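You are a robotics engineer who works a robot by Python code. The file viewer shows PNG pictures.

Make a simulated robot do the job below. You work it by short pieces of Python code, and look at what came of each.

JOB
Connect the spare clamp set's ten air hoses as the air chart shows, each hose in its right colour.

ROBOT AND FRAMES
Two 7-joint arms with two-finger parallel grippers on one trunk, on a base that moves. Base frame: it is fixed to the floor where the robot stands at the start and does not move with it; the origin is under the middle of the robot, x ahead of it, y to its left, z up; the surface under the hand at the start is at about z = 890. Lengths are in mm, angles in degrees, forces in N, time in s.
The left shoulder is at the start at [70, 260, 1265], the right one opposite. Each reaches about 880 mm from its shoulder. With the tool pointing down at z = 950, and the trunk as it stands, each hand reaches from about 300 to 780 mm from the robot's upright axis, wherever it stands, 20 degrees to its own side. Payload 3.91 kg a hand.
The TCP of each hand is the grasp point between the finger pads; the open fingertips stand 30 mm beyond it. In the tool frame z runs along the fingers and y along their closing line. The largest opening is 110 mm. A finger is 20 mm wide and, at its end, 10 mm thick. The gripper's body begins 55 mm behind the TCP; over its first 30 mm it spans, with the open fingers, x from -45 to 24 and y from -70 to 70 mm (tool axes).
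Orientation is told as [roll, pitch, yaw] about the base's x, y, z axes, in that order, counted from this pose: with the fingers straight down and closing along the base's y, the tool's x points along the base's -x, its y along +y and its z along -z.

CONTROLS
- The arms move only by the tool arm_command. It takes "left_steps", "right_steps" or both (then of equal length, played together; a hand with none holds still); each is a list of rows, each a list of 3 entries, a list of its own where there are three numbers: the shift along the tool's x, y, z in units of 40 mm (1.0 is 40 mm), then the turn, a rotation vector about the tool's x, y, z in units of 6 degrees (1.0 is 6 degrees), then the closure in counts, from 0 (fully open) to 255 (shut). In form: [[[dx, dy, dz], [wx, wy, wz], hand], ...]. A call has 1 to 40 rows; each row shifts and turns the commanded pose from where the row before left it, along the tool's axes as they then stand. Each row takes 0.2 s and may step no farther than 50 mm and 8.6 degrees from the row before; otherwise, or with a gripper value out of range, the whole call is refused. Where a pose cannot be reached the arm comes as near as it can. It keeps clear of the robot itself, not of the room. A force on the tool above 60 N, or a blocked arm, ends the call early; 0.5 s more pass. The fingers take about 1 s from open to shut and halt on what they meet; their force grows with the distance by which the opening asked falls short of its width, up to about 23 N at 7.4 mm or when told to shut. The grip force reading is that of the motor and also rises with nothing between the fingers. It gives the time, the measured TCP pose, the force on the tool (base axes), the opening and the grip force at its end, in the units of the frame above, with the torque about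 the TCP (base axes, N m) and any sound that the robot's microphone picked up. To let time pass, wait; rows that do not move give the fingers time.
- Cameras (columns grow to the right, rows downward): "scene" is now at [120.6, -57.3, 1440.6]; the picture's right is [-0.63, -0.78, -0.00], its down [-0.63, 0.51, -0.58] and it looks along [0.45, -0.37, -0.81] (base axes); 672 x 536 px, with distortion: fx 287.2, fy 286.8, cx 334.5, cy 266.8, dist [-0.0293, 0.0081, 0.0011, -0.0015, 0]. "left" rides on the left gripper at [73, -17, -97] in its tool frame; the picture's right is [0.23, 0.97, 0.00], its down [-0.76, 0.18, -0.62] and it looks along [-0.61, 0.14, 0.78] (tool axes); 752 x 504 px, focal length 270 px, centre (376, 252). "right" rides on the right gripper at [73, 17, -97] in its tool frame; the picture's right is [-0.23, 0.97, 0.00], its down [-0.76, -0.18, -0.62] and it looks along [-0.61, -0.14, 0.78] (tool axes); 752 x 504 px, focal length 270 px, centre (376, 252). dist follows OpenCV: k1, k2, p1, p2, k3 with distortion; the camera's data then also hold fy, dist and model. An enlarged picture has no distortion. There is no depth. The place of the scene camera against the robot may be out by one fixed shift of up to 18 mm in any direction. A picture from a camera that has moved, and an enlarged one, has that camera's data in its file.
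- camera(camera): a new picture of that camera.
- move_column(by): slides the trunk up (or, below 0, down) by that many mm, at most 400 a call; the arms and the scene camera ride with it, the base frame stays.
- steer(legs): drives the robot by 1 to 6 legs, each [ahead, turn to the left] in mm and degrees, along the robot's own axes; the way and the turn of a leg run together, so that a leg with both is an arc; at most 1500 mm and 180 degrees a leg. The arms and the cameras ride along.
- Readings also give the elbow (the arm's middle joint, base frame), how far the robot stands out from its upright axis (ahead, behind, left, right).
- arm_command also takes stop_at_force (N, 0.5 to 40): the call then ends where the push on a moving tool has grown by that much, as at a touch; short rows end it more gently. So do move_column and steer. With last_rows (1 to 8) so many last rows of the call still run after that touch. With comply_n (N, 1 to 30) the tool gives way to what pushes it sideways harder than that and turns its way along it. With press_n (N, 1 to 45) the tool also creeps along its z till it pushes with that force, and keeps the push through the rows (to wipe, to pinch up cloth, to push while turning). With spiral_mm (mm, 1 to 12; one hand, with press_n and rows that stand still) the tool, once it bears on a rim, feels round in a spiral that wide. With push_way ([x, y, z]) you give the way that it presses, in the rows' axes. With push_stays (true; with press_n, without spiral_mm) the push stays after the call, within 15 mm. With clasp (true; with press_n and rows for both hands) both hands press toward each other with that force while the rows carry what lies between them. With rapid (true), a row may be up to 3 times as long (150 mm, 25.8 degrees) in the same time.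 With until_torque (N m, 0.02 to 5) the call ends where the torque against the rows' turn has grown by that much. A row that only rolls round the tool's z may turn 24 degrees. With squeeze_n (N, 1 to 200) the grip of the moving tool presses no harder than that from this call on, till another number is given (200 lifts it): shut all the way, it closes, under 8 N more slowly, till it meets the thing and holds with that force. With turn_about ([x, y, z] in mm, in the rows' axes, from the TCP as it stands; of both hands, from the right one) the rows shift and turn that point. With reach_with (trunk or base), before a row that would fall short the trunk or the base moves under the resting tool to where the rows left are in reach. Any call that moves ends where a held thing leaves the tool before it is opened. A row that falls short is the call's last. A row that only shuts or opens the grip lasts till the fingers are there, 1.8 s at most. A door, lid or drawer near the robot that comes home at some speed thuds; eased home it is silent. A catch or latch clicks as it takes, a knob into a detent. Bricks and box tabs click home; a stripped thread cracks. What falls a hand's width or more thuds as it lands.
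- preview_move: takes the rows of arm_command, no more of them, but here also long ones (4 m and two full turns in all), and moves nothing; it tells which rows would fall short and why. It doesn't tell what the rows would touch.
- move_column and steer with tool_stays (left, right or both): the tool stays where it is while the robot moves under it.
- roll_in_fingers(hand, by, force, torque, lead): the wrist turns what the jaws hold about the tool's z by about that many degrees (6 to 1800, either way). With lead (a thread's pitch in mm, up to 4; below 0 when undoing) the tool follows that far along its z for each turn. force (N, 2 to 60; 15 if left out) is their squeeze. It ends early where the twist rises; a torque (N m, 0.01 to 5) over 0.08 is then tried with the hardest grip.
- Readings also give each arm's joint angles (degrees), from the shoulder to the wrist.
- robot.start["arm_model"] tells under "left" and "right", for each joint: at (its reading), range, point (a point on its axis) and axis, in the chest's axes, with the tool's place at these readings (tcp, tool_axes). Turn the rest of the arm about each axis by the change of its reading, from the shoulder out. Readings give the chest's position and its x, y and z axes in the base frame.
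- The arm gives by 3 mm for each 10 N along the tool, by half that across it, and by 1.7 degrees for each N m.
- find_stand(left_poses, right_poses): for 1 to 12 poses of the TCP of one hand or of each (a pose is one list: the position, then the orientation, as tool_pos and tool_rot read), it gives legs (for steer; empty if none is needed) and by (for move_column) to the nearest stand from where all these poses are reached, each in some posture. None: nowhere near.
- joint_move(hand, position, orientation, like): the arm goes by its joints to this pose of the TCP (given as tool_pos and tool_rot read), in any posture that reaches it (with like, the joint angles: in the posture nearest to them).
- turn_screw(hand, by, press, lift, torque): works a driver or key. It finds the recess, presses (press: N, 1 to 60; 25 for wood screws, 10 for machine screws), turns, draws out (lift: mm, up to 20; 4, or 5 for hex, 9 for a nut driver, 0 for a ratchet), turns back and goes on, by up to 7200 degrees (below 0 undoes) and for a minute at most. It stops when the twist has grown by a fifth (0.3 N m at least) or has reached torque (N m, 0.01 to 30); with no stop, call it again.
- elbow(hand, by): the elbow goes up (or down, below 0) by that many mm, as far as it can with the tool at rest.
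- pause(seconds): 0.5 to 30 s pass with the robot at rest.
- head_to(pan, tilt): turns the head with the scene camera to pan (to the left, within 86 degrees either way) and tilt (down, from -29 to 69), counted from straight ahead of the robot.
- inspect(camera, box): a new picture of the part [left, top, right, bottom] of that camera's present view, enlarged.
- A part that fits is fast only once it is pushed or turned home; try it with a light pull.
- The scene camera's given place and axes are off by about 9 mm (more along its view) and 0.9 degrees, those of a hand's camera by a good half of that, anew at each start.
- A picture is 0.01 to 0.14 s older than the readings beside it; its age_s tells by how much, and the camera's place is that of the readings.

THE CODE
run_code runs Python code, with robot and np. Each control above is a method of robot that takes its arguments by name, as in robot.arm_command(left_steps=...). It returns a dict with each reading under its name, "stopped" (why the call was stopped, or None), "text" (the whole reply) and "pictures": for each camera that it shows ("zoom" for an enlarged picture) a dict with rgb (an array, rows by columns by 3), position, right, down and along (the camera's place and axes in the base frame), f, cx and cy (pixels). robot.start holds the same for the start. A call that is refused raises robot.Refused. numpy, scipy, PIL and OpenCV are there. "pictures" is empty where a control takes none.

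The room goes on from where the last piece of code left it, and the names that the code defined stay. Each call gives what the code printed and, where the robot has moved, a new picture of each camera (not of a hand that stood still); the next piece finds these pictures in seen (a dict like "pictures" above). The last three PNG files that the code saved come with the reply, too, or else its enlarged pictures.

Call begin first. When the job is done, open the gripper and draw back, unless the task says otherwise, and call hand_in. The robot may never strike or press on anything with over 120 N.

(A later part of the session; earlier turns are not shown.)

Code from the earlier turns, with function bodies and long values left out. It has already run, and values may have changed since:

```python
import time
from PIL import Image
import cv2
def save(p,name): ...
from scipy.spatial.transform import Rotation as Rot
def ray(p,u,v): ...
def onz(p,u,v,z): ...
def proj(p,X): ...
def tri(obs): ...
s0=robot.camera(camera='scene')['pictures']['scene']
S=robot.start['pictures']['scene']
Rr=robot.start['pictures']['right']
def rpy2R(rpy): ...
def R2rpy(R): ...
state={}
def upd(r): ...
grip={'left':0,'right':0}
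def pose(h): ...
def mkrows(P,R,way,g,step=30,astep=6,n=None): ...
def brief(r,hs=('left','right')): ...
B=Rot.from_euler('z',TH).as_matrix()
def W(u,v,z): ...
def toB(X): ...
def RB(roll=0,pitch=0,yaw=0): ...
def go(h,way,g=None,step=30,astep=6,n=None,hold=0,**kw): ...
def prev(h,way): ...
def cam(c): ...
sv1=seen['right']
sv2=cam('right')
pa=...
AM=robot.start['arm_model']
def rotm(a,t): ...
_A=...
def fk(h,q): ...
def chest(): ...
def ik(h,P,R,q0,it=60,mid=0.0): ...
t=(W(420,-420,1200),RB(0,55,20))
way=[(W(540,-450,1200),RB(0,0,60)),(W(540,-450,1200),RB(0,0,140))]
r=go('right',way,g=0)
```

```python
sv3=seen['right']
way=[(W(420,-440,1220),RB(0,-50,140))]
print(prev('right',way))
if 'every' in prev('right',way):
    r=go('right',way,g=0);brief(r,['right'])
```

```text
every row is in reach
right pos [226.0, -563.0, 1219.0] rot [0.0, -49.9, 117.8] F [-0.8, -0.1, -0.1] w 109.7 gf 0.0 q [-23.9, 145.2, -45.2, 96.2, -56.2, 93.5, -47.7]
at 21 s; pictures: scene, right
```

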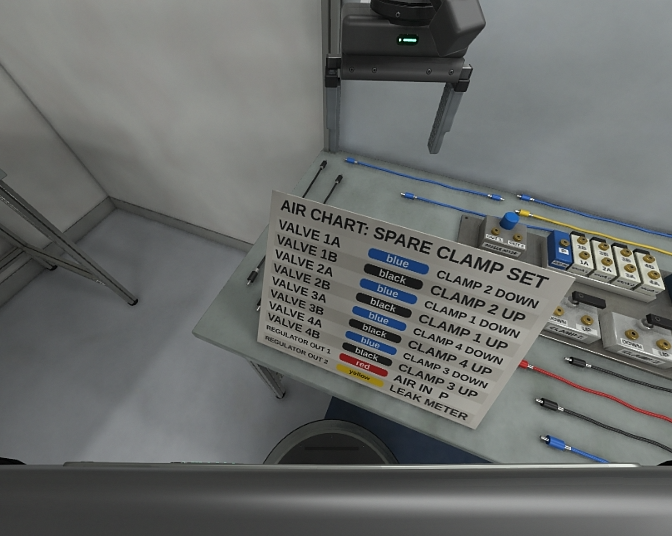

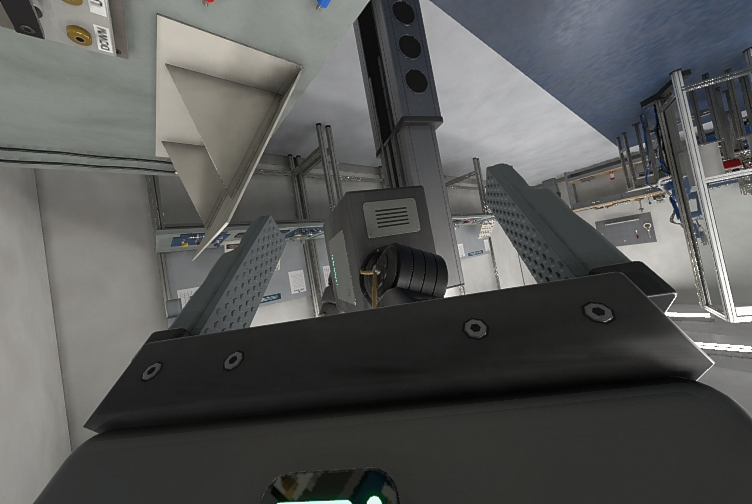

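```python
p=seen['right']
def onplane(p,u,v,n,d0):
    o,d=ray(p,u,v);n=np.array(n,float);return o+d*(d0-o@n)/(d@n)
for n,uv,y in [('chest front bottom',(347,192),-185),('chest back bottom',(422,186),-185),('col front',(378,0),-70),('col back',(420,0),-70),('col front',(404,120),-70),('col back',(440,120),-70)]:
    print(n,onplane(p,*uv,[0,1,0],y))
print('chart top R',toB(onplane(p,194,259,B[:,1],-143)),'bottom',toB(onplane(p,303,68,B[:,1],-143)),toB(onplane(p,157,14,B[:,1],-143)))
def Rlean(az,tilt,camup=True):
    # hand body leans toward azimuth az (bench, deg; 0=+u, 90=+v) by tilt from vertical; camup: camera on the upper side
    a=np.array([np.cos(np.radians(az)),np.sin(np.radians(az)),0]);t=np.radians(tilt)
    z=-(a*np.sin(t)+np.array([0,0,1])*np.cos(t));x=-a*np.cos(t)+np.array([0,0,1])*np.sin(t)
    if not camup:x=-x
    return np.column_stack([x,np.cross(z,x),z])
rng=np.random.default_rng(0)
def feas(h,Pb,Rb,stand,n=6):
    P=np.array(Pb,float)-np.array(stand,float);m=_A[h];best=None
    for i in range(n):
        q0=m['lo']+(m['hi']-m['lo'])*(0.15+0.7*rng.random(7))
        q,ep,er,pts=ik(h,P,Rb,q0,it=50,mid=0.3)
        if ep<1 and er<0.5:
            mg=np.min(np.minimum(q-m['lo'],m['hi']-q)[:6])
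            if best is None or mg>best[0]:best=(mg,q,pts[3]+stand)
    return best
t0=time.time()
stand=(70,-360,1265)
for h,name,Pb,az in [('right','4B',(723,-453,980),-90),('right','1B',(723,-315,980),-90),('right','1B',(723,-315,980),-120),('left','1B',(723,-315,980),90),('left','4B',(723,-453,980),90),('left','C2U',(518,-320,965),90),('left','C2U',(518,-320,965),135),('left','C2U',(518,-320,965),180),('left','C4U',(518,-586,965),180),('right','C4U',(518,-586,965),180),('right','C4U',(518,-586,965),-135),('right','C1D',(513,-136,965),-135),('left','C1D',(513,-136,965),80),
  ('left','pickL',(345,-266,915),-90),('right','pickR',(345,-702,915),90),('left','pickL',(445,-140,915),-90),('right','pickR',(445,-580,915),90),('left','backL',(850,-220,915),-90),('right','backR',(850,-650,915),90)]:
    for cu in (True,False):
        b=feas(h,Pb,Rlean(az,40,cu),stand,4);print(h,name,az,cu,None if b is None else (round(b[0]),b[1].round(),b[2].round()))
print(time.time()-t0)
```

```text
chest front bottom [ 125.3 -185.  1084.1]
chest back bottom [ -40.4 -185.  1083.9]
col front [-82.2 -70.  540.9]
col back [-214.6  -70.   518.2]
col front [-93.9 -70.  871.5]
col back [-205.6  -70.   870. ]
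chart top R [ 448.3 -143.  1184.8] bottom [ 248.6 -143.   870.3] [ 448.4 -143.   872. ]
right 4B -90 True (30, array([  84.,   21.,  -95.,   61.,  -54.,   28., -133.]), array([ 502., -727., 1228.]))
right 4B -90 False (36, array([  86.,   21., -100.,   63.,  -48.,   30.,   51.]), array([ 502., -729., 1238.]))
right 1B -90 True (27, array([  87.,    4., -103.,   54.,  -43.,   29., -119.]), array([ 518., -618., 1238.]))
right 1B -90 False (1, array([ 92., -22., 138.,  34.,  74.,   1., 163.]), array([ 500., -499., 1255.]))
right 1B -120 True (34, array([ 83.,  11., -94.,  74., -43.,  -6., -91.]), array([ 514., -660., 1216.]))
right 1B -120 False None
left 1B 90 True (39, array([  87.,   16., -103.,   62.,  -44.,   29., -123.]), array([ 511.,  -24., 1241.]))
left 1B 90 False (27, array([ 82.,  15., -89.,  58., -57.,  24.,  47.]), array([ 510.,  -29., 1216.]))
left 4B 90 True (3, array([ 85., -20., 141.,  13.,  71.,   9.,  -4.]), array([ 500., -208., 1212.]))
left 4B 90 False (20, array([  87.,   -3., -105.,   46.,  -42.,   31.,   63.]), array([ 515., -152., 1236.]))
left C2U 90 True (29, array([  77.,   33.,  -91.,  115.,  -47.,   -5., -105.]), array([ 466.,   79., 1188.]))
left C2U 90 False (29, array([ 82.,  32., -99., 115., -41.,  -4.,  77.]), array([ 472.,   77., 1212.]))
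left C2U 135 True (15, array([ 79.,  24., -97., 129., -59., -47., -46.]), array([ 490.,   29., 1194.]))
left C2U 135 False (11, array([  13.,   -2.,  -38.,  129.,   43., -104.,  -44.]), array([ 249., -133.,  903.]))
left C2U 180 True None
left C2U 180 False None
left C4U 180 True None
left C4U 180 False None
right C4U 180 True (4, array([  10.,   25.,  -31.,  140.,   15., -102., -155.]), array([ 226., -766.,  926.]))
right C4U 180 False (4, array([  13.,   29.,  -37.,  140.,   20., -102.,   27.]), array([ 240., -789.,  940.]))
right C4U -135 True (10, array([ 58.,  61., -72., 134., -51., -30., -82.]), array([ 324., -935., 1163.]))
right C4U -135 False (10, array([ 51.,  59., -62., 134., -57., -30.,  98.]), array([ 319., -931., 1141.]))
right C1D -135 True (7, array([ 76., -16., -92.,  89., -64., -46., -43.]), array([ 484., -484., 1180.]))
right C1D -135 False (3, array([ 27., -20., -50.,  94., -30., -86.,  41.]), array([ 317., -466.,  967.]))
left C1D 80 True (32, array([  86.,   55., -104.,  112.,  -46.,   19., -131.]), array([ 378.,  195., 1242.]))
left C1D 80 False (6, array([107.,  -5., 141., 110.,  77.,  12.,  78.]), array([ 509., -114., 1352.]))
left pickL -90 True None
left pickL -90 False None
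right pickR 90 True None
right pickR 90 False (0, array([  91.,    2., -147.,  144.,  -80.,  -13.,  -40.]), array([ 519., -616., 1249.]))
left pickL -90 True (6, array([  98.,   -8., -137.,  117.,  -78.,    6.,  118.]), array([ 511., -172., 1297.]))
left pickL -90 False None
right pickR 90 True (6, array([  98.,   -8., -137.,  117.,  -78.,    6.,  118.]), array([ 511., -548., 1297.]))
right pickR 90 False (6, array([  98.,   -8., -138.,  117.,  -78.,    6.,  -62.]), array([ 511., -548., 1297.]))
left backL -90 True None
left backL -90 False None
right backR 90 True None
right backR 90 False None
7.136384963989258
at 21 s; pictures: none, as the robot has not moved
```

```python
r=go('right',[(W(520,-400,1220),RB(0,0,100)),(W(500,-330,1240),RB(0,0,30))]);brief(r,['right'])
r=upd(robot.move_column(by=80));print(r['text'])
r=upd(robot.steer(legs=[[0,33],[-430,0],[0,-55]]));print(r['text'])
```

```text
right pos [339.1, -495.4, 1241.2] rot [-0.3, 0.2, 8.1] F [0.3, -0.9, 0.0] w 109.7 gf 0.1 q [2.1, 133.1, 6.1, 120.0, -71.9, 40.3, 120.0]
time: 27.4
left_tool_pos: [453.2, -52.9, 1340.0]
left_tool_rot: [0.0, 0.2, 0.1]
left_wrist_force: [-0.6, 0.1, 0.2]
left_ft_torque: [-0.01, 0.01, 0.02]
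left_gripper_width: 110.1
left_gripper_force: 0.0
left_joint angles: [149.1, -12.0, -128.0, 89.4, -33.3, 57.6, -158.0]
left_elbow: [273.8, 156.5, 1649.2]
right_tool_pos: [337.9, -495.9, 1319.4]
right_tool_rot: [-0.2, 0.2, 8.2]
right_wrist_force: [0.3, 0.4, -0.9]
right_ft_torque: [0.02, 0.03, -0.01]
right_gripper_width: 109.7
right_gripper_force: 0.1
right_joint angles: [2.1, 132.5, 6.5, 120.0, -72.5, 40.1, 119.9]
right_elbow: [89.9, -539.8, 1603.2]
trunk travel left (down, up): [-855.0, 85.0]
robot x, y, heading: [0.4, 2.9, -0.1]
stands out: [506.0, 284.0, 327.0, 620.0]
chest position: [0.0, -0.6, 1343.8]
chest axes: [[1.0, 0.0, -0.0003], [0.0, 1.0, 0.0004], [0.0003, -0.0004, 1.0]]
head pan, tilt: [0.1, 54.9]
time: 34.5
left_tool_pos: [46.2, -448.1, 1340.6]
left_tool_rot: [-0.1, 0.0, -21.3]
left_wrist_force: [0.3, 0.0, -0.8]
left_ft_torque: [0.01, 0.0, -0.04]
left_gripper_width: 110.1
left_gripper_force: 0.1
left_joint angles: [149.2, -12.0, -128.0, 89.2, -33.4, 57.8, -158.1]
left_elbow: [-46.0, -187.2, 1649.7]
right_tool_pos: [-222.6, -817.9, 1321.3]
right_tool_rot: [-0.3, 0.2, -13.2]
right_wrist_force: [0.5, 0.5, -0.2]
right_ft_torque: [-0.01, -0.02, -0.05]
right_gripper_width: 109.7
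right_gripper_force: 0.1
right_joint angles: [2.1, 132.6, 6.6, 120.1, -72.5, 40.1, 120.0]
right_elbow: [-469.7, -767.1, 1605.7]
trunk travel left (down, up): [-855.0, 85.0]
robot x, y, heading: [-358.0, -234.2, -21.4]
stands out: [505.0, 284.0, 327.0, 620.0]
chest position: [-358.8, -233.5, 1344.7]
chest axes: [[0.9312, -0.3644, 0.0002], [0.3644, 0.9312, 0.0006], [-0.0004, -0.0005, 1.0]]
head pan, tilt: [0.1, 54.9]
at 35 s; pictures: scene, right, left
```

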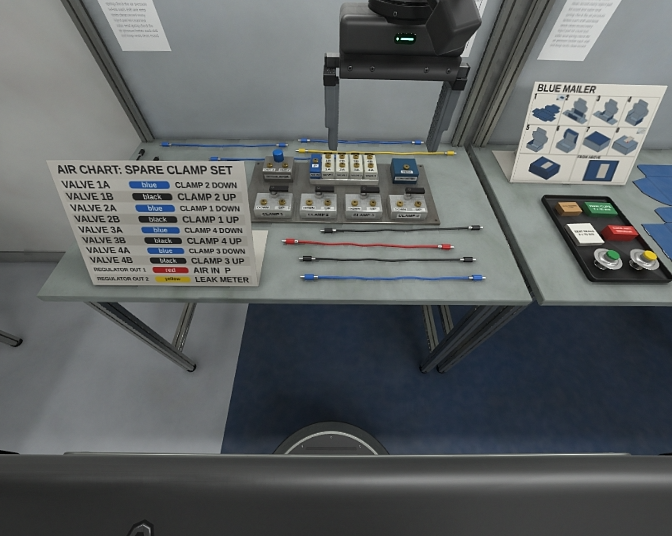

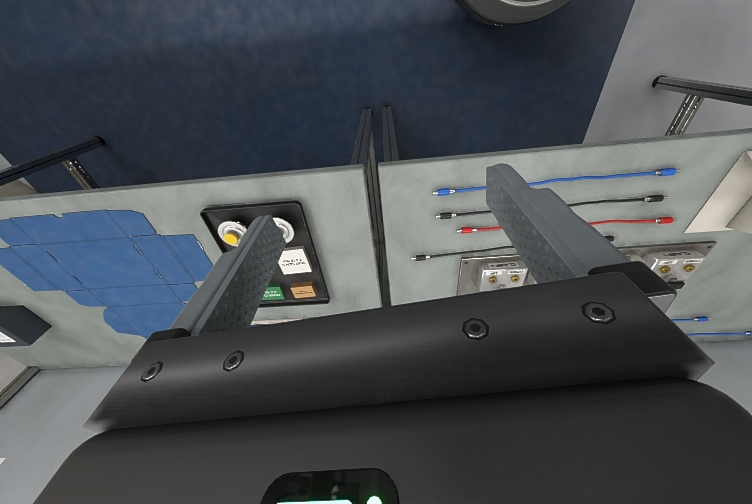

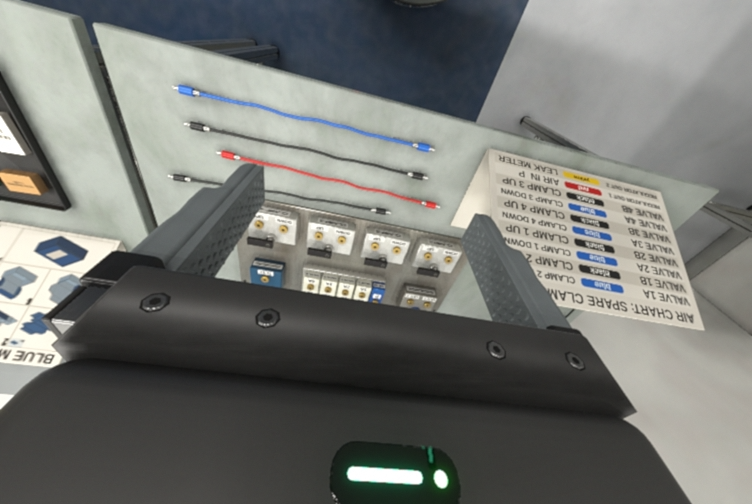

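```python
robot.inspect(camera='scene',box=[245,135,445,240])
def toC(P,R):
    c,C=chest();return C.T@(P-c),C.T@R
def solve(h,P,R,q0=None,mid=0.3):
    p,r=toC(P,R);q,ep,er,pts=ik(h,p,r,state[h+'_joint angles'] if q0 is None else q0,it=80,mid=mid);c,C=chest()
    return q,ep,er,(pts@C.T+c)
def jm(h,P,R,like=None):
    kw={} if like is None else dict(like=[float(x) for x in like])
    r=upd(robot.joint_move(hand=h,position=[float(x) for x in P],orientation=[float(x) for x in R2rpy(R)],**kw));brief(r,[h]);return r
print(toB(chest()[0]))
for h,v in(('left',-130),('right',-570)):
    P=W(260,v,1300);R=RB(0,-15,0)
    q,ep,er,pts=solve(h,P,R,[85,25,-97,100,-55,20,-30]);print(q,ep,er,toB(pts[3]))
    try: jm(h,P,R,q)
    except robot.Refused as e: print('refused',e)
```

```text
[-245.2 -350.9 1344.7]
[ 154.3   13.9 -147.   119.8  -35.7   22.3 -172. ] 13.741011468760739 6.5883622651376434 [   5.2  -13.  1668.3]
left pos [192.7, -217.4, 1300.5] rot [0.0, -14.9, -22.1] F [0.0, -0.6, 0.0] w 110.1 gf 0.0 q [136.6, 29.4, -115.8, 114.8, -70.0, 21.0, 172.3]
[ 154.8   15.5 -147.   121.1  -37.    21.8 -172. ] 13.018705090842246 6.205341140216758 [  10.6 -692.9 1668.4]
right pos [28.0, -626.4, 1301.6] rot [0.3, -14.9, -22.1] F [-0.1, -0.3, -0.2] w 109.7 gf 0.2 q [132.5, 32.5, -108.1, 115.6, -77.4, 19.6, 172.3]
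at 46 s; pictures: scene, right, left, 043_zoom.png
```

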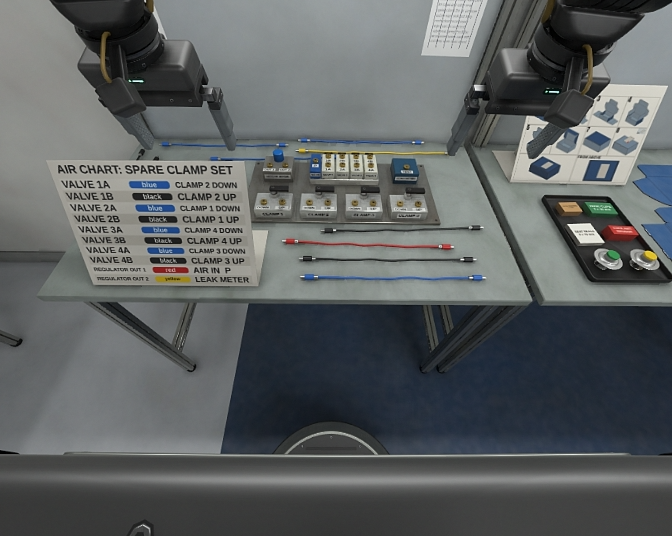

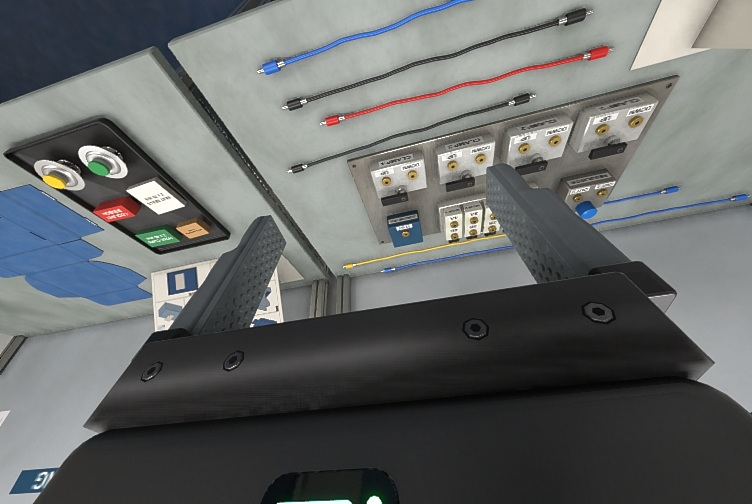

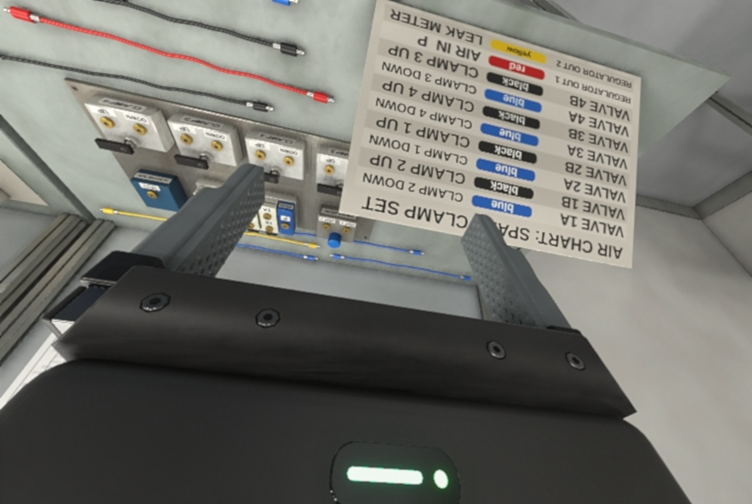

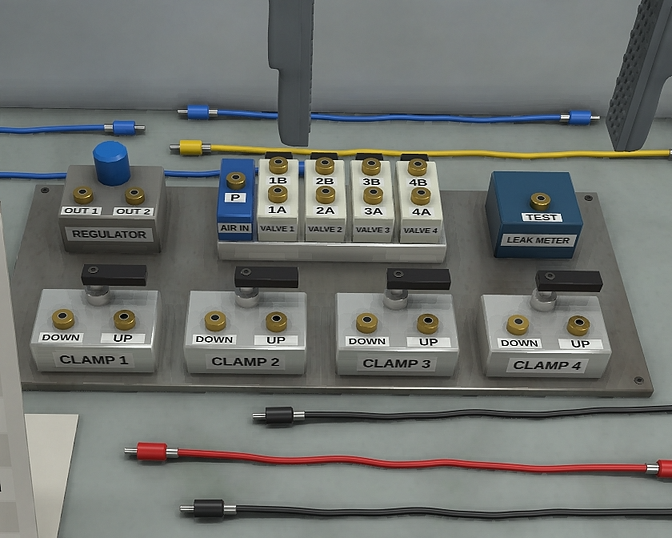

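```python
def go2(wl=None,wr=None,gl=None,gr=None,step=30,astep=6,hold=0,check=True,**kw):
    # both hands together, through equally many waypoints
    if gl is not None: grip['left']=gl
    if gr is not None: grip['right']=gr
    if isinstance(wl,tuple): wl=[wl]
    if isinstance(wr,tuple): wr=[wr]
    cur={'left':pose('left'),'right':pose('right')};rows={'left':[],'right':[]}
    for a,b in zip(wl,wr):
        k=max(len(mkrows(*cur['left'],[a],0,step,astep)),len(mkrows(*cur['right'],[b],0,step,astep)))
        for h,t in(('left',a),('right',b)):
            rows[h]+=mkrows(*cur[h],[t],grip[h],n=k);cur[h]=t
    for h in rows: rows[h]+=[[[0,0,0],[0,0,0],grip[h]]]*hold
    if check:
        t=robot.preview_move(left_steps=rows['left'][:40],right_steps=rows['right'][:40])['text']
        if 'every row' not in t: print('PREVIEW',t);return None
    for i in range(0,len(rows['left']),40):
        r=upd(robot.arm_command(left_steps=rows['left'][i:i+40],right_steps=rows['right'][i:i+40],**kw))
        if r['stopped']: print('STOPPED',r['stopped']);break
    return r
r=go2([(W(260,-180,1300),RB(0,0,-80)),(W(260,-190,1300),RB(0,0,-150))],[(W(260,-520,1300),RB(0,0,80)),(W(260,-510,1300),RB(0,0,150))]);brief(r)
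r=upd(robot.steer(legs=[[290,0]]));brief(r);print(toB(chest()[0]),r['robot x, y, heading'],toB(r['left_elbow']),toB(r['right_elbow']))
z=robot.inspect(camera='right',box=[100,50,200,117])['pictures']['zoom'];c=cam('right')
np.set_printoptions(precision=4)
print({k:v for k,v in z.items() if k!='rgb'},z['rgb'].shape);print({k:v for k,v in c.items() if k!='rgb'})
np.set_printoptions(precision=1)
```

```text
left pos [171.4, -273.7, 1301.2] rot [-0.1, -0.2, -171.8] F [1.0, -0.3, 0.4] w 110.1 gf 0.0 q [139.5, 14.4, -127.5, 101.1, -58.8, 42.6, 22.0]
right pos [49.2, -569.2, 1298.6] rot [0.1, 0.2, 128.1] F [0.4, 0.7, -0.4] w 109.7 gf 0.0 q [139.4, 16.4, -126.7, 103.2, -60.0, 41.2, 22.9]
left pos [444.1, -379.5, 1299.9] rot [-0.1, 0.0, -171.5] F [0.5, -0.3, 0.0] w 110.1 gf 0.1 q [139.6, 14.5, -127.4, 101.3, -58.8, 42.4, 22.3]
right pos [323.4, -675.6, 1295.9] rot [0.1, 0.1, 128.0] F [0.0, -0.8, 0.3] w 109.7 gf 0.1 q [139.4, 16.3, -126.7, 103.1, -60.0, 41.2, 23.1]
[  50.2 -346.6 1343.6] [-84.1, -340.5, -21.4] [ 366.6  -11.  1617.5] [ 378.8 -684.4 1613.7]
{'position': array([ 355.2, -742.2, 1395.1]), 'right': array([-0.9071, -0.4208,  0.0016]), 'down': array([-0.3282,  0.7099,  0.6231]), 'along': array([-0.2633,  0.5647, -0.7821]), 'f': 2028.6, 'cx': 2075.5, 'cy': 1519.1, 'age_s': 0.052} (504, 752, 3)
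{'position': array([ 355.2, -742.2, 1395.1]), 'right': array([-0.9071, -0.4208,  0.0016]), 'down': array([-0.3282,  0.7099,  0.6231]), 'along': array([-0.2633,  0.5647, -0.7821]), 'f': 269.8, 'cx': 376.0, 'cy': 252.0, 'age_s': 0.052}
at 54 s; pictures: scene, right, left, 050_zoom.png
```

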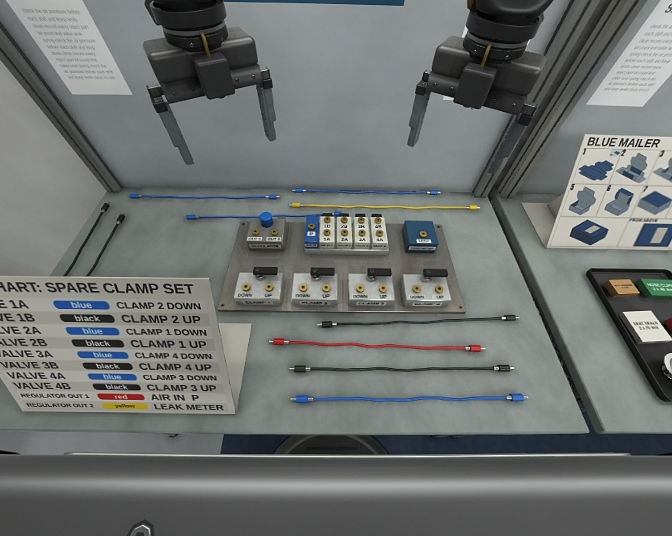

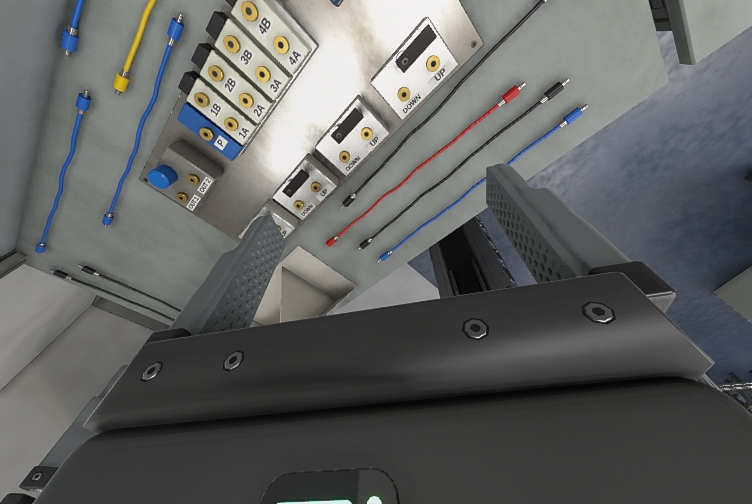

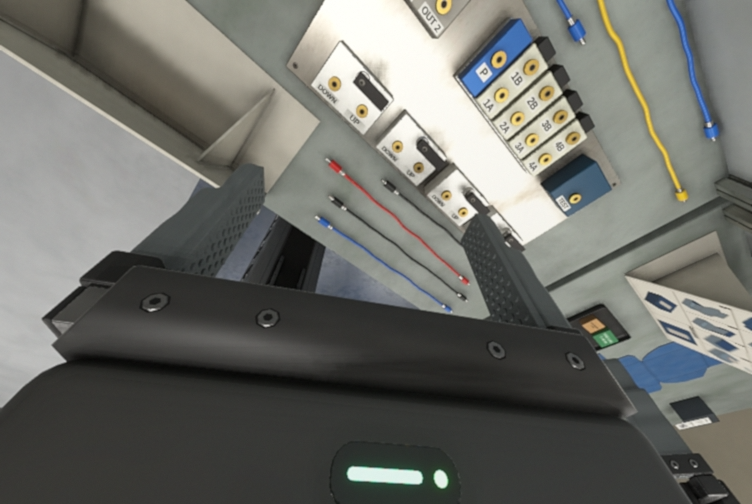

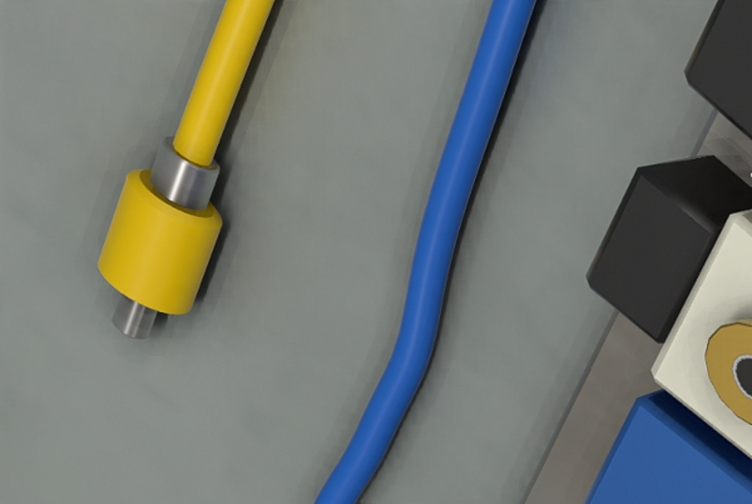

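```python
from scipy import ndimage as ndi
from scipy.optimize import least_squares
PORT={'C4U':(520,-586,935),'C4D':(520,-532,935),'C3U':(519,-453,935),'C3D':(518,-399,935),'C2U':(517,-320,935),'C2D':(516,-267,935),'C1U':(515,-188,935),'C1D':(514,-136,935),'TEST':(685,-571,942),'4A':(676,-453,950),'4B':(723,-453,950),'3A':(676,-407,950),'2A':(676,-361,950),'1A':(676,-315,950),'3B':(723,-407,950),'2B':(723,-361,950),'1B':(723,-315,950),'P':(697,-270,948),'O2':(677,-176,944),'O1':(677,-127,944)}
PORT={k:W(*v) for k,v in PORT.items()}
CAL={c:np.zeros(6) for c in('left','right','scene')}   # shift (cam axes, mm), rotvec (rad)
def fix(p,c,cal=None):
    cal=CAL[c] if cal is None else cal
    A=np.column_stack([p['right'],p['down'],p['along']]);U,_,Vt=np.linalg.svd(A);A=U@Vt
    q=dict(p);q['position']=np.array(p['position'])+A@cal[:3];A=A@Rot.from_rotvec(cal[3:6]).as_matrix()
    q['right'],q['down'],q['along']=A.T;q['raw']=p;q['cam']=c
    return q
def pic(c): return fix(robot.camera(camera=c)['pictures'][c],c)
def zoomat(c,X,half,p=None):
    if p is None: p=pic(c)
    uv=proj(p,X);d=(X-p['position'])@p['along'];H,Wd=p['rgb'].shape[:2]
    if d<=0: return None
    hh=min(max(half*p['f']/d,12),H/2);hw=hh*Wd/H
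    x=np.clip(uv[0],hw,Wd-hw);y=np.clip(uv[1],hh,H-hh)
    return fix(robot.inspect(camera=c,box=[int(round(x-hw)),int(round(y-hh)),int(round(x+hw)),int(round(y+hh))])['pictures']['zoom'],c)
def holes(p):
    im=cv2.GaussianBlur(p['rgb'],(0,0),1.0).astype(float)
    r,g,b=im[...,0],im[...,1],im[...,2]
    y=((r+g)/2-b)/((r+g)/2+10)
    m=(y>0.27)&(r>=g*0.98)&(r<g*1.7)
    lab,n=ndi.label(~m);out=[]
    for i,s in enumerate(ndi.find_objects(lab)):
        if s[0].start==0 or s[1].start==0 or s[0].stop==m.shape[0] or s[1].stop==m.shape[1]:continue
        k=ndi.binary_fill_holes(lab[s]==i+1)
        if k.sum()<40:continue
        cs,_=cv2.findContours(k.astype(np.uint8),cv2.RETR_EXTERNAL,cv2.CHAIN_APPROX_NONE);c=max(cs,key=len)
        if len(c)<8:continue
        (cx,cy),(a,b_),ang=cv2.fitEllipse(c)
        fill=k.sum()/(np.pi*(a+1)*(b_+1)/4)
        yy,xx=np.nonzero(k)
        if abs(fill-1)<0.08 and np.hypot(xx.mean()-cx,yy.mean()-cy)<0.6: out.append((xx.mean()+s[1].start,yy.mean()+s[0].start,a+1,b_+1))
    return out
def visible(p,X,c):
    if (X-p['position'])@p['along']<30:return False
    u,v=proj(p,X);H,Wd=p['rgb'].shape[:2]
    if not(8<u<Wd-8 and 8<v<H-8):return False
    if c=='right':return v<345-(u-130)*0.145
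    if c=='left':return v<260+(u-135)*0.145
    return v<450
OBS=[]
def observe(c,names=None,tol=14,half=45,show=False):
    p=pic(c);todo=[k for k in (names or PORT) if visible(p,PORT[k],c)];got={}
    while todo:
        k=todo[0];near=[j for j in todo if np.linalg.norm(PORT[j]-PORT[k])<70]
        z=zoomat(c,np.mean([PORT[j] for j in near],0),half+ (15 if len(near)>2 else 0),p);hs=holes(z)
        for j in near:
            todo.remove(j);best=None
            for hq in hs:
                o,d=ray(z,hq[0],hq[1]);e=np.linalg.norm(np.cross(PORT[j]-o,d));dia=max(hq[2:])*((PORT[j]-o)@z['along'])/z['f']
                if e<tol and 5<dia<16 and (best is None or e<best[0]):best=(e,hq,dia)
            if best:
                got[j]=(round(best[0],1),round(best[2],1));OBS.append((c,{a:b for a,b in z['raw'].items() if a!='rgb'},j,best[1][0],best[1][1],state['time']))
        if show:
            im=z['rgb'].copy()
            for hq in hs: cv2.circle(im,(int(hq[0]),int(hq[1])),3,(255,0,0),-1)
            Image.fromarray(im).save(f'o_{c}.png')
    return got
t0=time.time()
for c in('left','right','scene'): print(c,observe(c,show=True,tol=20),time.time()-t0)
```

```text
left {'C3U': (np.float64(11.2), np.float64(8.7)), 'C3D': (np.float64(11.5), np.float64(8.7)), 'C2U': (np.float64(12.1), np.float64(8.6)), 'C2D': (np.float64(12.8), np.float64(8.6)), 'C1U': (np.float64(13.4), np.float64(9.2)), 'C1D': (np.float64(14.8), np.float64(10.0)), 'TEST': (np.float64(7.4), np.float64(10.0)), '4A': (np.float64(10.0), np.float64(10.0)), '4B': (np.float64(9.1), np.float64(10.7)), '3A': (np.float64(9.6), np.float64(10.1)), '3B': (np.float64(8.7), np.float64(10.8)), '2A': (np.float64(9.3), np.float64(10.1)), '1A': (np.float64(8.8), np.float64(10.3)), '2B': (np.float64(8.3), np.float64(10.9)),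 '1B': (np.float64(7.9), np.float64(11.1)), 'P': (np.float64(7.6), np.float64(10.9))} 12.31499433517456
right {'C4U': (np.float64(13.3), np.float64(10.6)), 'C4D': (np.float64(12.3), np.float64(9.8)), 'C3U': (np.float64(11.0), np.float64(8.9)), 'C3D': (np.float64(10.7), np.float64(8.7)), 'C2U': (np.float64(9.5), np.float64(8.8)), 'C2D': (np.float64(8.9), np.float64(8.8)), '4A': (np.float64(11.9), np.float64(11.1)), '3A': (np.float64(10.9), np.float64(10.7)), '3B': (np.float64(9.6), np.float64(11.5)), '2A': (np.float64(9.9), np.float64(10.5)), '1A': (np.float64(9.0), np.float64(10.3)), '2B': (np.float64(8.7), np.float64(11.2)), '1B': (np.float64(7.8), np.float64(10.9)), 'P': (np.float64(9.3), np.float64(10.5)), 'O2': (np.float64(10.0), np.float64(10.2)), 'O1': (np.float64(8.7), np.float64(10.2))} 22.749333381652832
scene {'C4U': (np.float64(16.2), np.float64(8.8)), 'C4D': (np.float64(16.1), np.float64(8.7)), 'C3U': (np.float64(16.8), np.float64(8.5)), 'C3D': (np.float64(17.7), np.float64(8.4)), 'C2U': (np.float64(18.4), np.float64(8.3)), 'C2D': (np.float64(19.2), np.float64(8.4)), 'TEST': (np.float64(15.1), np.float64(8.7)), '4A': (np.float64(18.6), np.float64(8.5)), '4B': (np.float64(17.6), np.float64(8.6)), '3A': (np.float64(18.8), np.float64(8.6)), '3B': (np.float64(17.3), np.float64(8.9)), '2A': (np.float64(18.8), np.float64(8.5)), '1A': (np.float64(19.0), np.float64(8.5)), '2B': (np.float64(16.8), np.float64(8.8)), '1B': (np.float64(16.4), np.float64(8.8))} 34.82649350166321
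at 54 s; pictures: o_left.png, o_right.png, o_scene.png
```

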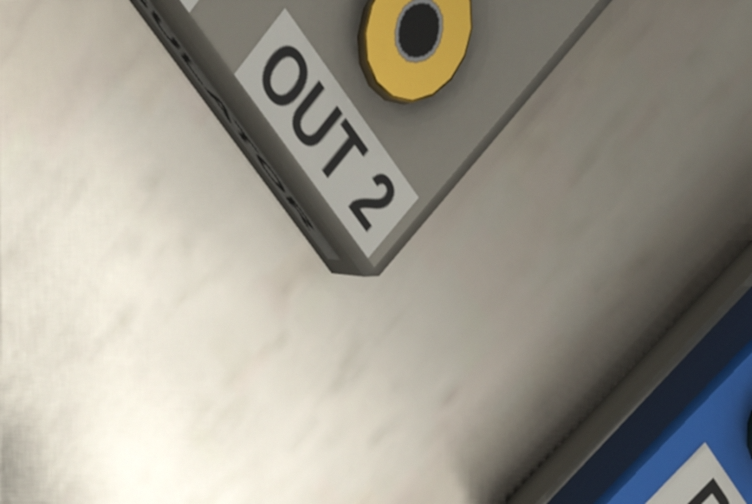

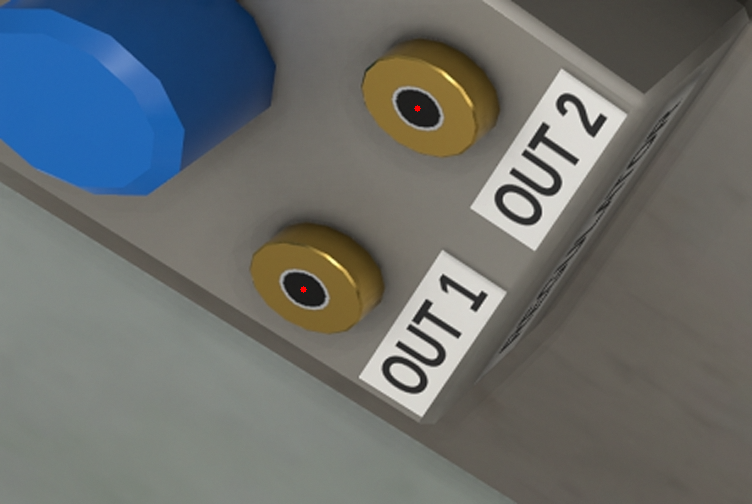

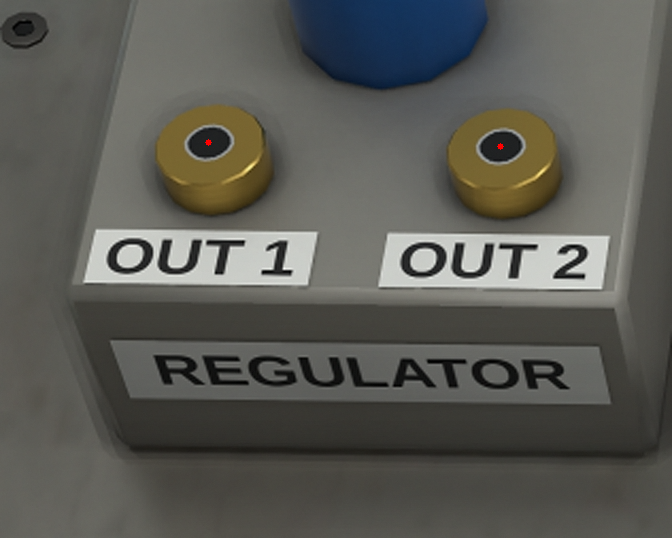

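```python
sc=pic('scene')
print('chart TR',[ (toB(X),e) for X,e in [tri([(sc,210,278),(s0,575,277),(S,374,206)])]])
# chart as a wedge in bench axes
CH=np.array([[245,885],[450,885],[450,1185]],float);CHV=(-165,280)
def d_chart(X):
    X=np.atleast_2d(X)@B;p=X[:,[0,2]];ds=[];ins=np.ones(len(p),bool)
    for i in range(3):
        a,b=CH[i],CH[(i+1)%3];t=np.clip((p-a)@(b-a)/((b-a)@(b-a)),0,1);ds.append(np.linalg.norm(p-a-t[:,None]*(b-a),axis=1))
        ins&=((b-a)[0]*(p-a)[:,1]-(b-a)[1]*(p-a)[:,0])>=0
    d=np.where(ins,0,np.min(ds,0));dv=np.maximum(0,np.maximum(CHV[0]-X[:,1],X[:,1]-CHV[1]))
    return np.hypot(d,dv)
def spheres(h,q,opening=None):
    P,R,pts,_=fk(h,q);c,C=chest();P=C@P+c;R=C@R;pts=pts@C.T+c;S_=[];
    for a,b,r in[(1,3,58),(3,4,52),(4,5,48),(5,6,45)]:
        for t in np.linspace(0,1,8 if a<4 else 3):S_.append(np.r_[pts[a]*(1-t)+pts[b]*t,r])
    w=state[h+'_gripper_width'] if opening is None else opening
    for x in(-30,10):
        for y in(-56,-28,0,28,56):
            for z in(-70,-95): S_.append(np.r_[P+R@[x,y,z],18])
    for z in(-110,-135):S_.append(np.r_[P+R@[0,0,z],45])
    S_.append(np.r_[P+R@[76,17 if h=='right' else -17,-108],28])
    for s in(-1,1):
        for z in(20,0,-20,-40):S_.append(np.r_[P+R@[0,s*(w/2+6),z],11])
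    return np.array(S_)
def clear(h,q=None):
    s=spheres(h,state[h+'_joint angles'] if q is None else q);b=s[:,:3]@B
    return dict(chart=round(float((d_chart(s[:,:3])-s[:,3]).min())),wall=round(float((945-b[:,0]-s[:,3]).min())),low=round(float((b[:,2]-s[:,3]).min())))
def between(ql=None,qr=None):
    a=spheres('left',state['left_joint angles'] if ql is None else ql);b=spheres('right',state['right_joint angles'] if qr is None else qr)
    return round(float((np.linalg.norm(a[:,None,:3]-b[None,:,:3],axis=2)-a[:,None,3]-b[None,:,3]).min()))
def sim(h,way,q=None,start=None):
    if isinstance(way,tuple): way=[way]
    P,R=start or pose(h);q=state[h+'_joint angles'] if q is None else q;mn={};err=0
    for P1,R1 in way:
        rv=Rot.from_matrix(R.T@R1).as_rotvec();k=max(1,int(np.ceil(max(np.linalg.norm(P1-P)/40,np.degrees(np.linalg.norm(rv))/12))))
        for i in range(1,k+1):
            p,r=toC(P+(P1-P)*i/k,R@Rot.from_rotvec(rv*i/k).as_matrix());q,ep,er,_=ik(h,p,r,q,it=25);err=max(err,ep,er)
            for a,b in clear(h,q).items():mn[a]=min(mn.get(a,1e9),b)
            mn['other']=min(mn.get('other',1e9),between(q,None) if h=='left' else between(None,q))
        P,R=P1,R1
    return q.round(),round(err,1),mn
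def RL(az,tilt,camup=True): return B@Rlean(az,tilt,camup)
print(clear('left'),clear('right'),between())
print(toB(pose('left')[0]),toB(pose('right')[0]))
def mv(h,way,g=None,minchart=25,**kw):
    t=prev(h,way);q,e,mn=sim(h,way)
    if 'every row' not in t or mn['chart']<minchart or mn['wall']<10:
        print('NOT MOVED',h,t,q,e,mn);return None
    r=go(h,way,g=g,**kw)
    print(h,toB(pose(h)[0]),'q',np.round(r[h+'_joint angles']),'pred',q,clear(h),'btw',between(),'F',r[h+'_wrist_force']);return r
r=mv('right',[(W(560,-560,1200),RL(-120,20,False))])
print(len(observe('right',tol=20)))
r=mv('right',[(W(600,-520,1120),RL(-60,25,False))])
print(len(observe('right',tol=20)))
```

```text
chart TR [(array([ 419.9, -153.6, 1150.3]), [3.516648244980902, 3.5871755502609957, 2.418725166478238])]
{'chart': 109, 'wall': 305, 'low': 1268} {'chart': 318, 'wall': 306, 'low': 1265} 155
[ 553.9 -185.5 1299.9] [ 552.9 -505.3 1295.9]
right [ 557.9 -561.7 1202.8] q [ 124.   42. -119.  118.  -54.   14.  109.] pred [ 124.   42. -119.  118.  -54.   14.  109.] {'chart': 353, 'wall': 319, 'low': 1173} btw 261 F [0.1, 0.1, 0.1]
16
right [ 599.7 -518.3 1120.3] q [ 110.   27. -126.   89.  -47.   39.   40.] pred [ 112.   26. -129.   90.  -44.   40.   41.] {'chart': 361, 'wall': 254, 'low': 1091} btw 247 F [0.4, 0.3, -0.3]
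16
at 61 s; pictures: scene, right, 103_zoom.png, 104_zoom.png, 105_zoom.png
```

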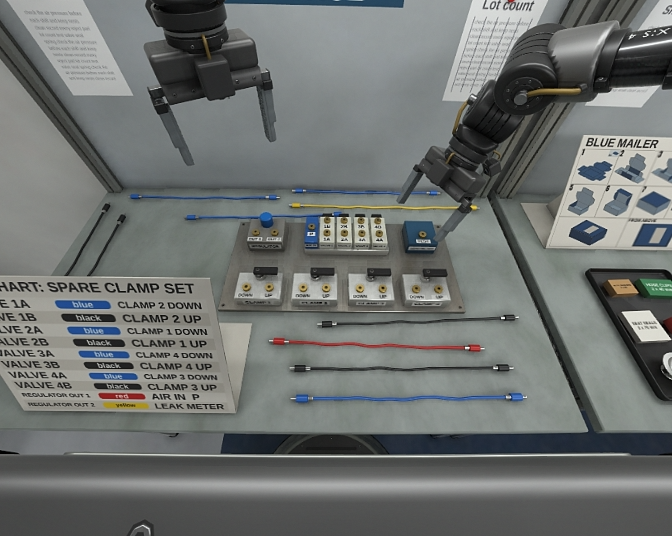

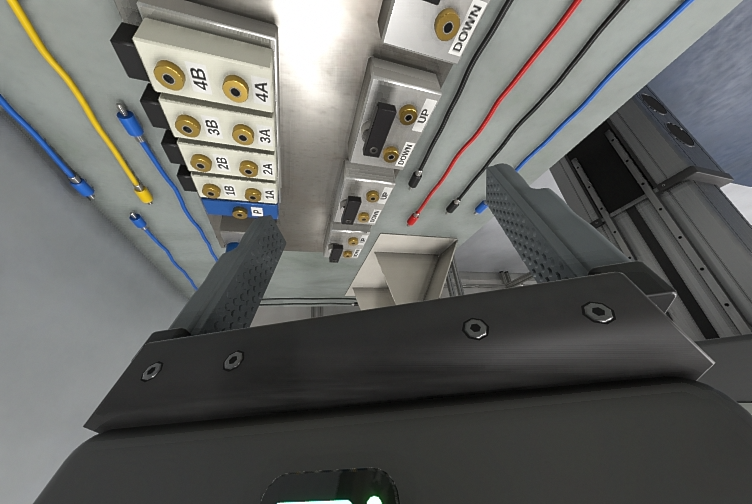

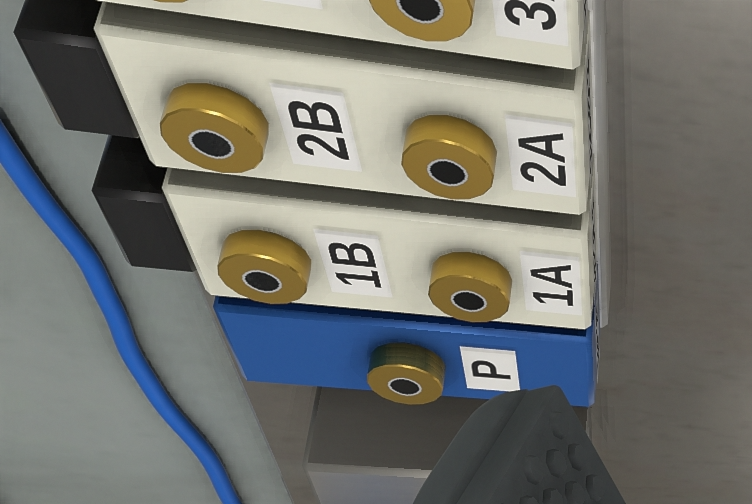

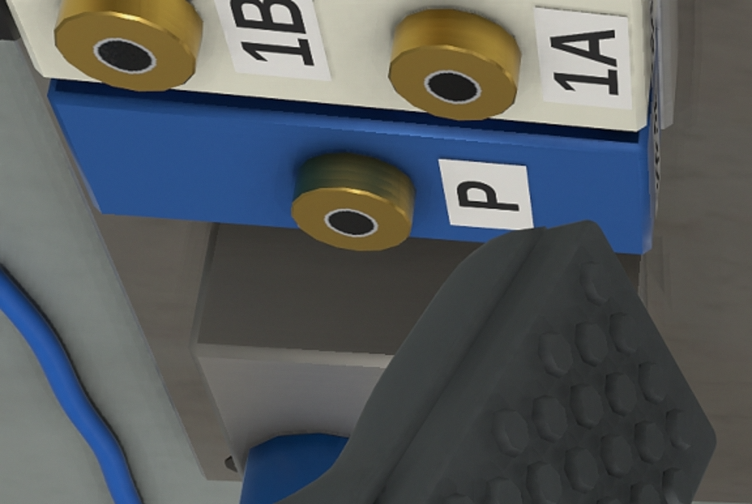

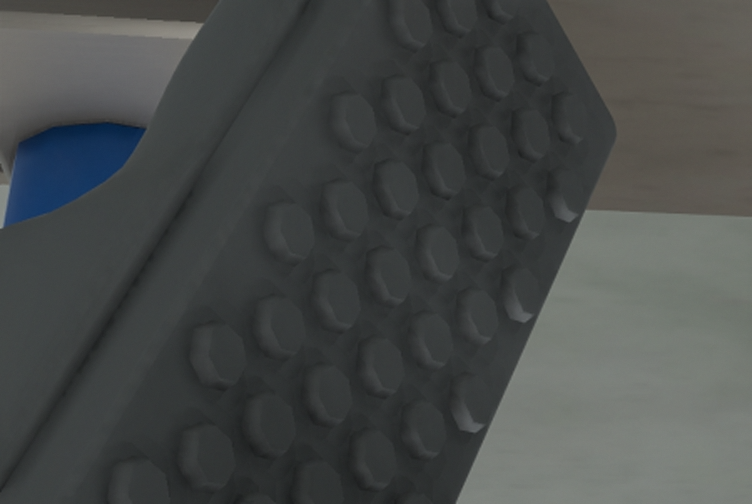

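```python
def quiet():
    Image.fromarray(np.zeros((8,8,3),np.uint8)).save('blank.png')
for way in [[(W(620,-460,1150),RB(0,0,180))],
            [(W(620,-420,1120),RB(0,0,-120)),(W(620,-380,1080),RL(-90,15))],
            [(W(680,-440,1060),RL(-90,40))],
            [(W(560,-480,1060),RL(-110,35))],
            [(W(640,-520,1200),RL(-70,30))]]:
    r=mv('right',way,hold=2)
    if r: print(len(observe('right',tol=20)))
quiet()
```

```text
right [ 618.7 -459.  1148.5] q [ 118.    8. -128.   88.  -57.   28.  -10.] pred [ 122.    4. -138.   90.  -44.   32.   -4.] {'chart': 260, 'wall': 221, 'low': 1117} btw 134 F [0.7, -0.1, -0.3]
14
right [ 621.2 -380.3 1080.2] q [ 108.    8. -126.   86.  -42.   21.  -95.] pred [ 113.    3. -138.   88.  -27.   25.  -87.] {'chart': 225, 'wall': 251, 'low': 1050} btw 96 F [-0.1, 1.0, 0.1]
11
right [ 681.2 -442.6 1059.4] q [  96.   24. -123.   76.  -24.   32. -110.] pred [  96.   23. -123.   76.  -23.   32. -110.] {'chart': 301, 'wall': 191, 'low': 1035} btw 218 F [0.2, -0.6, 0.0]
10
right [ 557.4 -476.4 1060.7] q [ 100.   39. -121.  116.  -29.   -6.  -88.] pred [ 100.   39. -122.  115.  -29.   -5.  -89.] {'chart': 273, 'wall': 316, 'low': 1034} btw 221 F [1.0, 0.7, 0.4]
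9
right [ 641.7 -522.3 1199.1] q [ 118.   26. -130.   81.  -41.   52. -130.] pred [ 118.   26. -129.   81.  -42.   51. -130.] {'chart': 380, 'wall': 209, 'low': 1171} btw 230 F [0.5, 1.0, 0.4]
16
at 73 s; pictures: scene, right, blank.png
```

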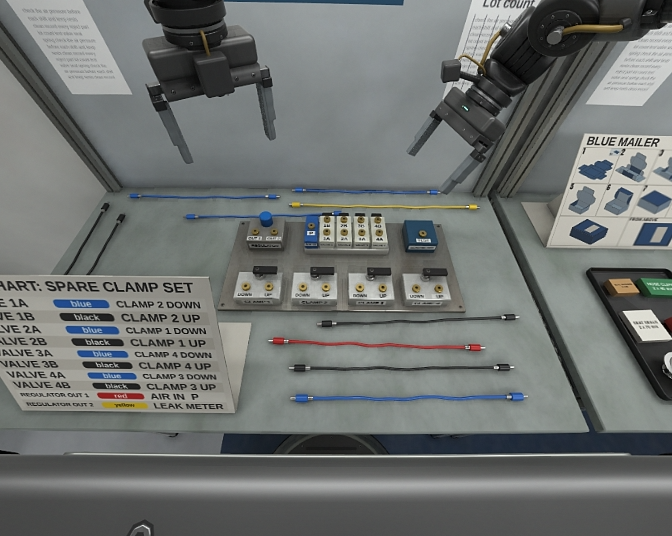

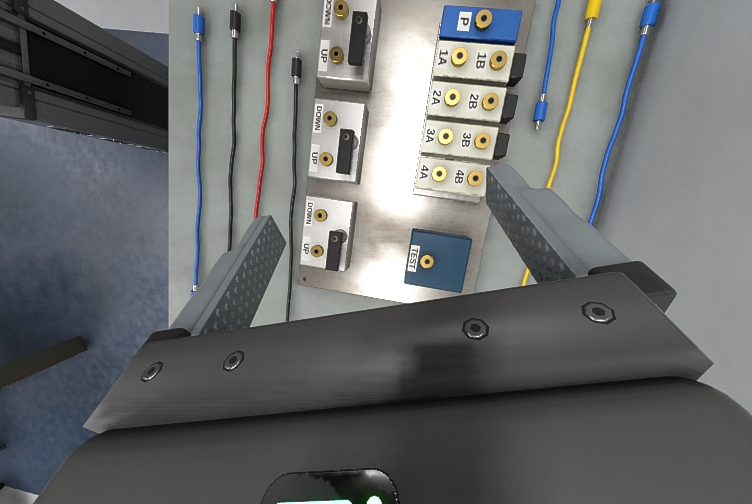

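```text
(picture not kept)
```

```python
r=mv('right',[(W(600,-640,1220),RL(-80,30))])
for way in [[(W(600,-200,1170),RL(100,20,False))],
            [(W(620,-250,1150),RB(0,0,180))],
            [(W(620,-280,1120),RB(0,0,120)),(W(620,-300,1080),RL(90,15))],
            [(W(680,-260,1060),RL(90,40))],
            [(W(580,-200,1060),RL(80,35))],
            [(W(640,-200,1200),RL(70,30))]]:
    r=mv('left',way,hold=2)
    if r: print(len(observe('left',tol=20)))
quiet()
```

```text
right [ 598.3 -639.9 1221.4] q [ 123.   44. -127.   91.  -55.   46. -134.] pred [ 127.   42. -135.   92.  -46.   49. -131.] {'chart': 472, 'wall': 261, 'low': 1194} btw 334 F [0.4, -0.3, -1.1]
left [ 600.2 -202.2 1170.1] q [ 114.   28. -116.  101.  -51.   21.   87.] pred [ 115.   28. -117.  101.  -50.   21.   87.] {'chart': 84, 'wall': 272, 'low': 1141} btw 384 F [-1.0, 0.0, 0.3]
17
left [ 619.  -248.9 1150.1] q [ 118.    4. -128.   86.  -56.   30.  -10.] pred [ 122.    0. -138.   87.  -44.   34.   -4.] {'chart': 129, 'wall': 221, 'low': 1120} btw 288 F [-0.4, 0.4, -1.4]
15
left [ 619.1 -297.8 1080.5] q [ 108.    7. -127.   86.  -41.   23.  -96.] pred [ 113.    2. -140.   88.  -26.   26.  -88.] {'chart': 122, 'wall': 250, 'low': 1050} btw 236 F [-0.2, 0.6, 0.4]
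8
left [ 681.7 -262.4 1059.5] q [  96.   20. -123.   73.  -23.   33. -110.] pred [  96.   20. -123.   74.  -23.   33. -110.] {'chart': 116, 'wall': 189, 'low': 1033} btw 332 F [0.0, 0.9, 1.4]
9
left [ 580.9 -201.2 1059.9] q [ 101.   32. -125.   97.  -29.   25. -119.] pred [ 103.   31. -128.   97.  -26.   26. -117.] {'chart': 62, 'wall': 279, 'low': 1031} btw 383 F [0.3, 0.1, 0.6]
9
left [ 638.4 -199.5 1200.3] q [ 116.   22. -127.   80.  -40.   50. -127.] pred [ 116.   21. -128.   80.  -40.   51. -127.] {'chart': 118, 'wall': 212, 'low': 1172} btw 356 F [0.6, 0.8, 0.2]
16
at 91 s; pictures: scene, right, left, blank.png
```

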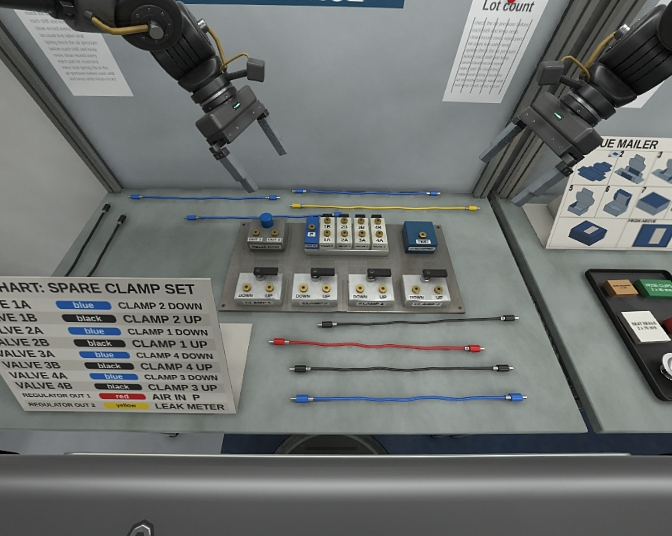

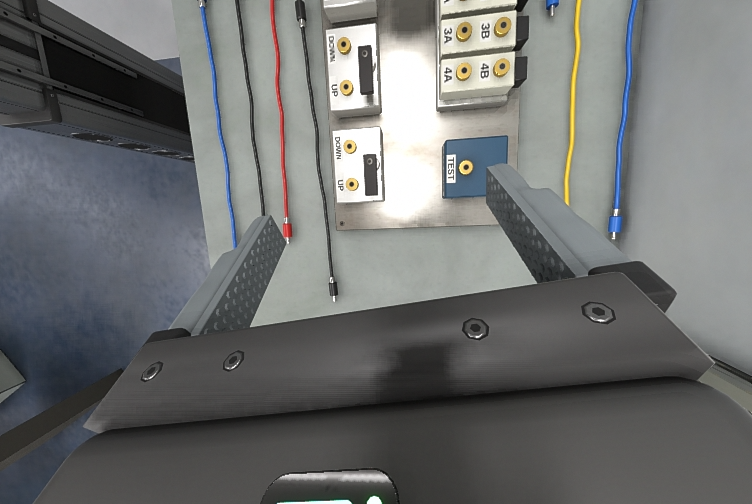

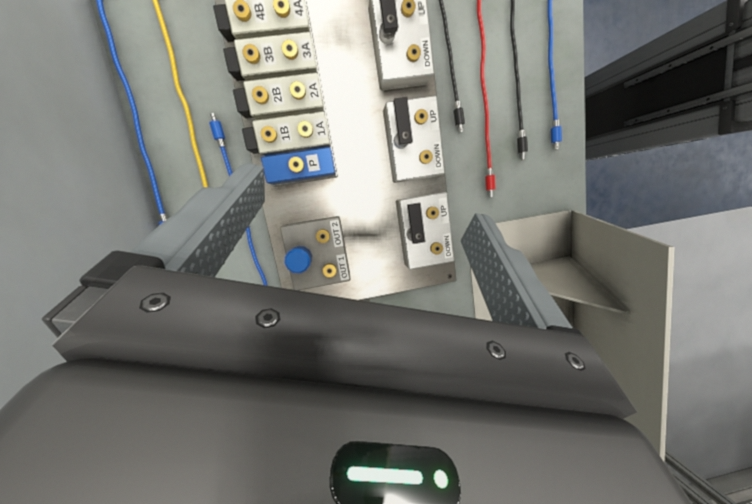

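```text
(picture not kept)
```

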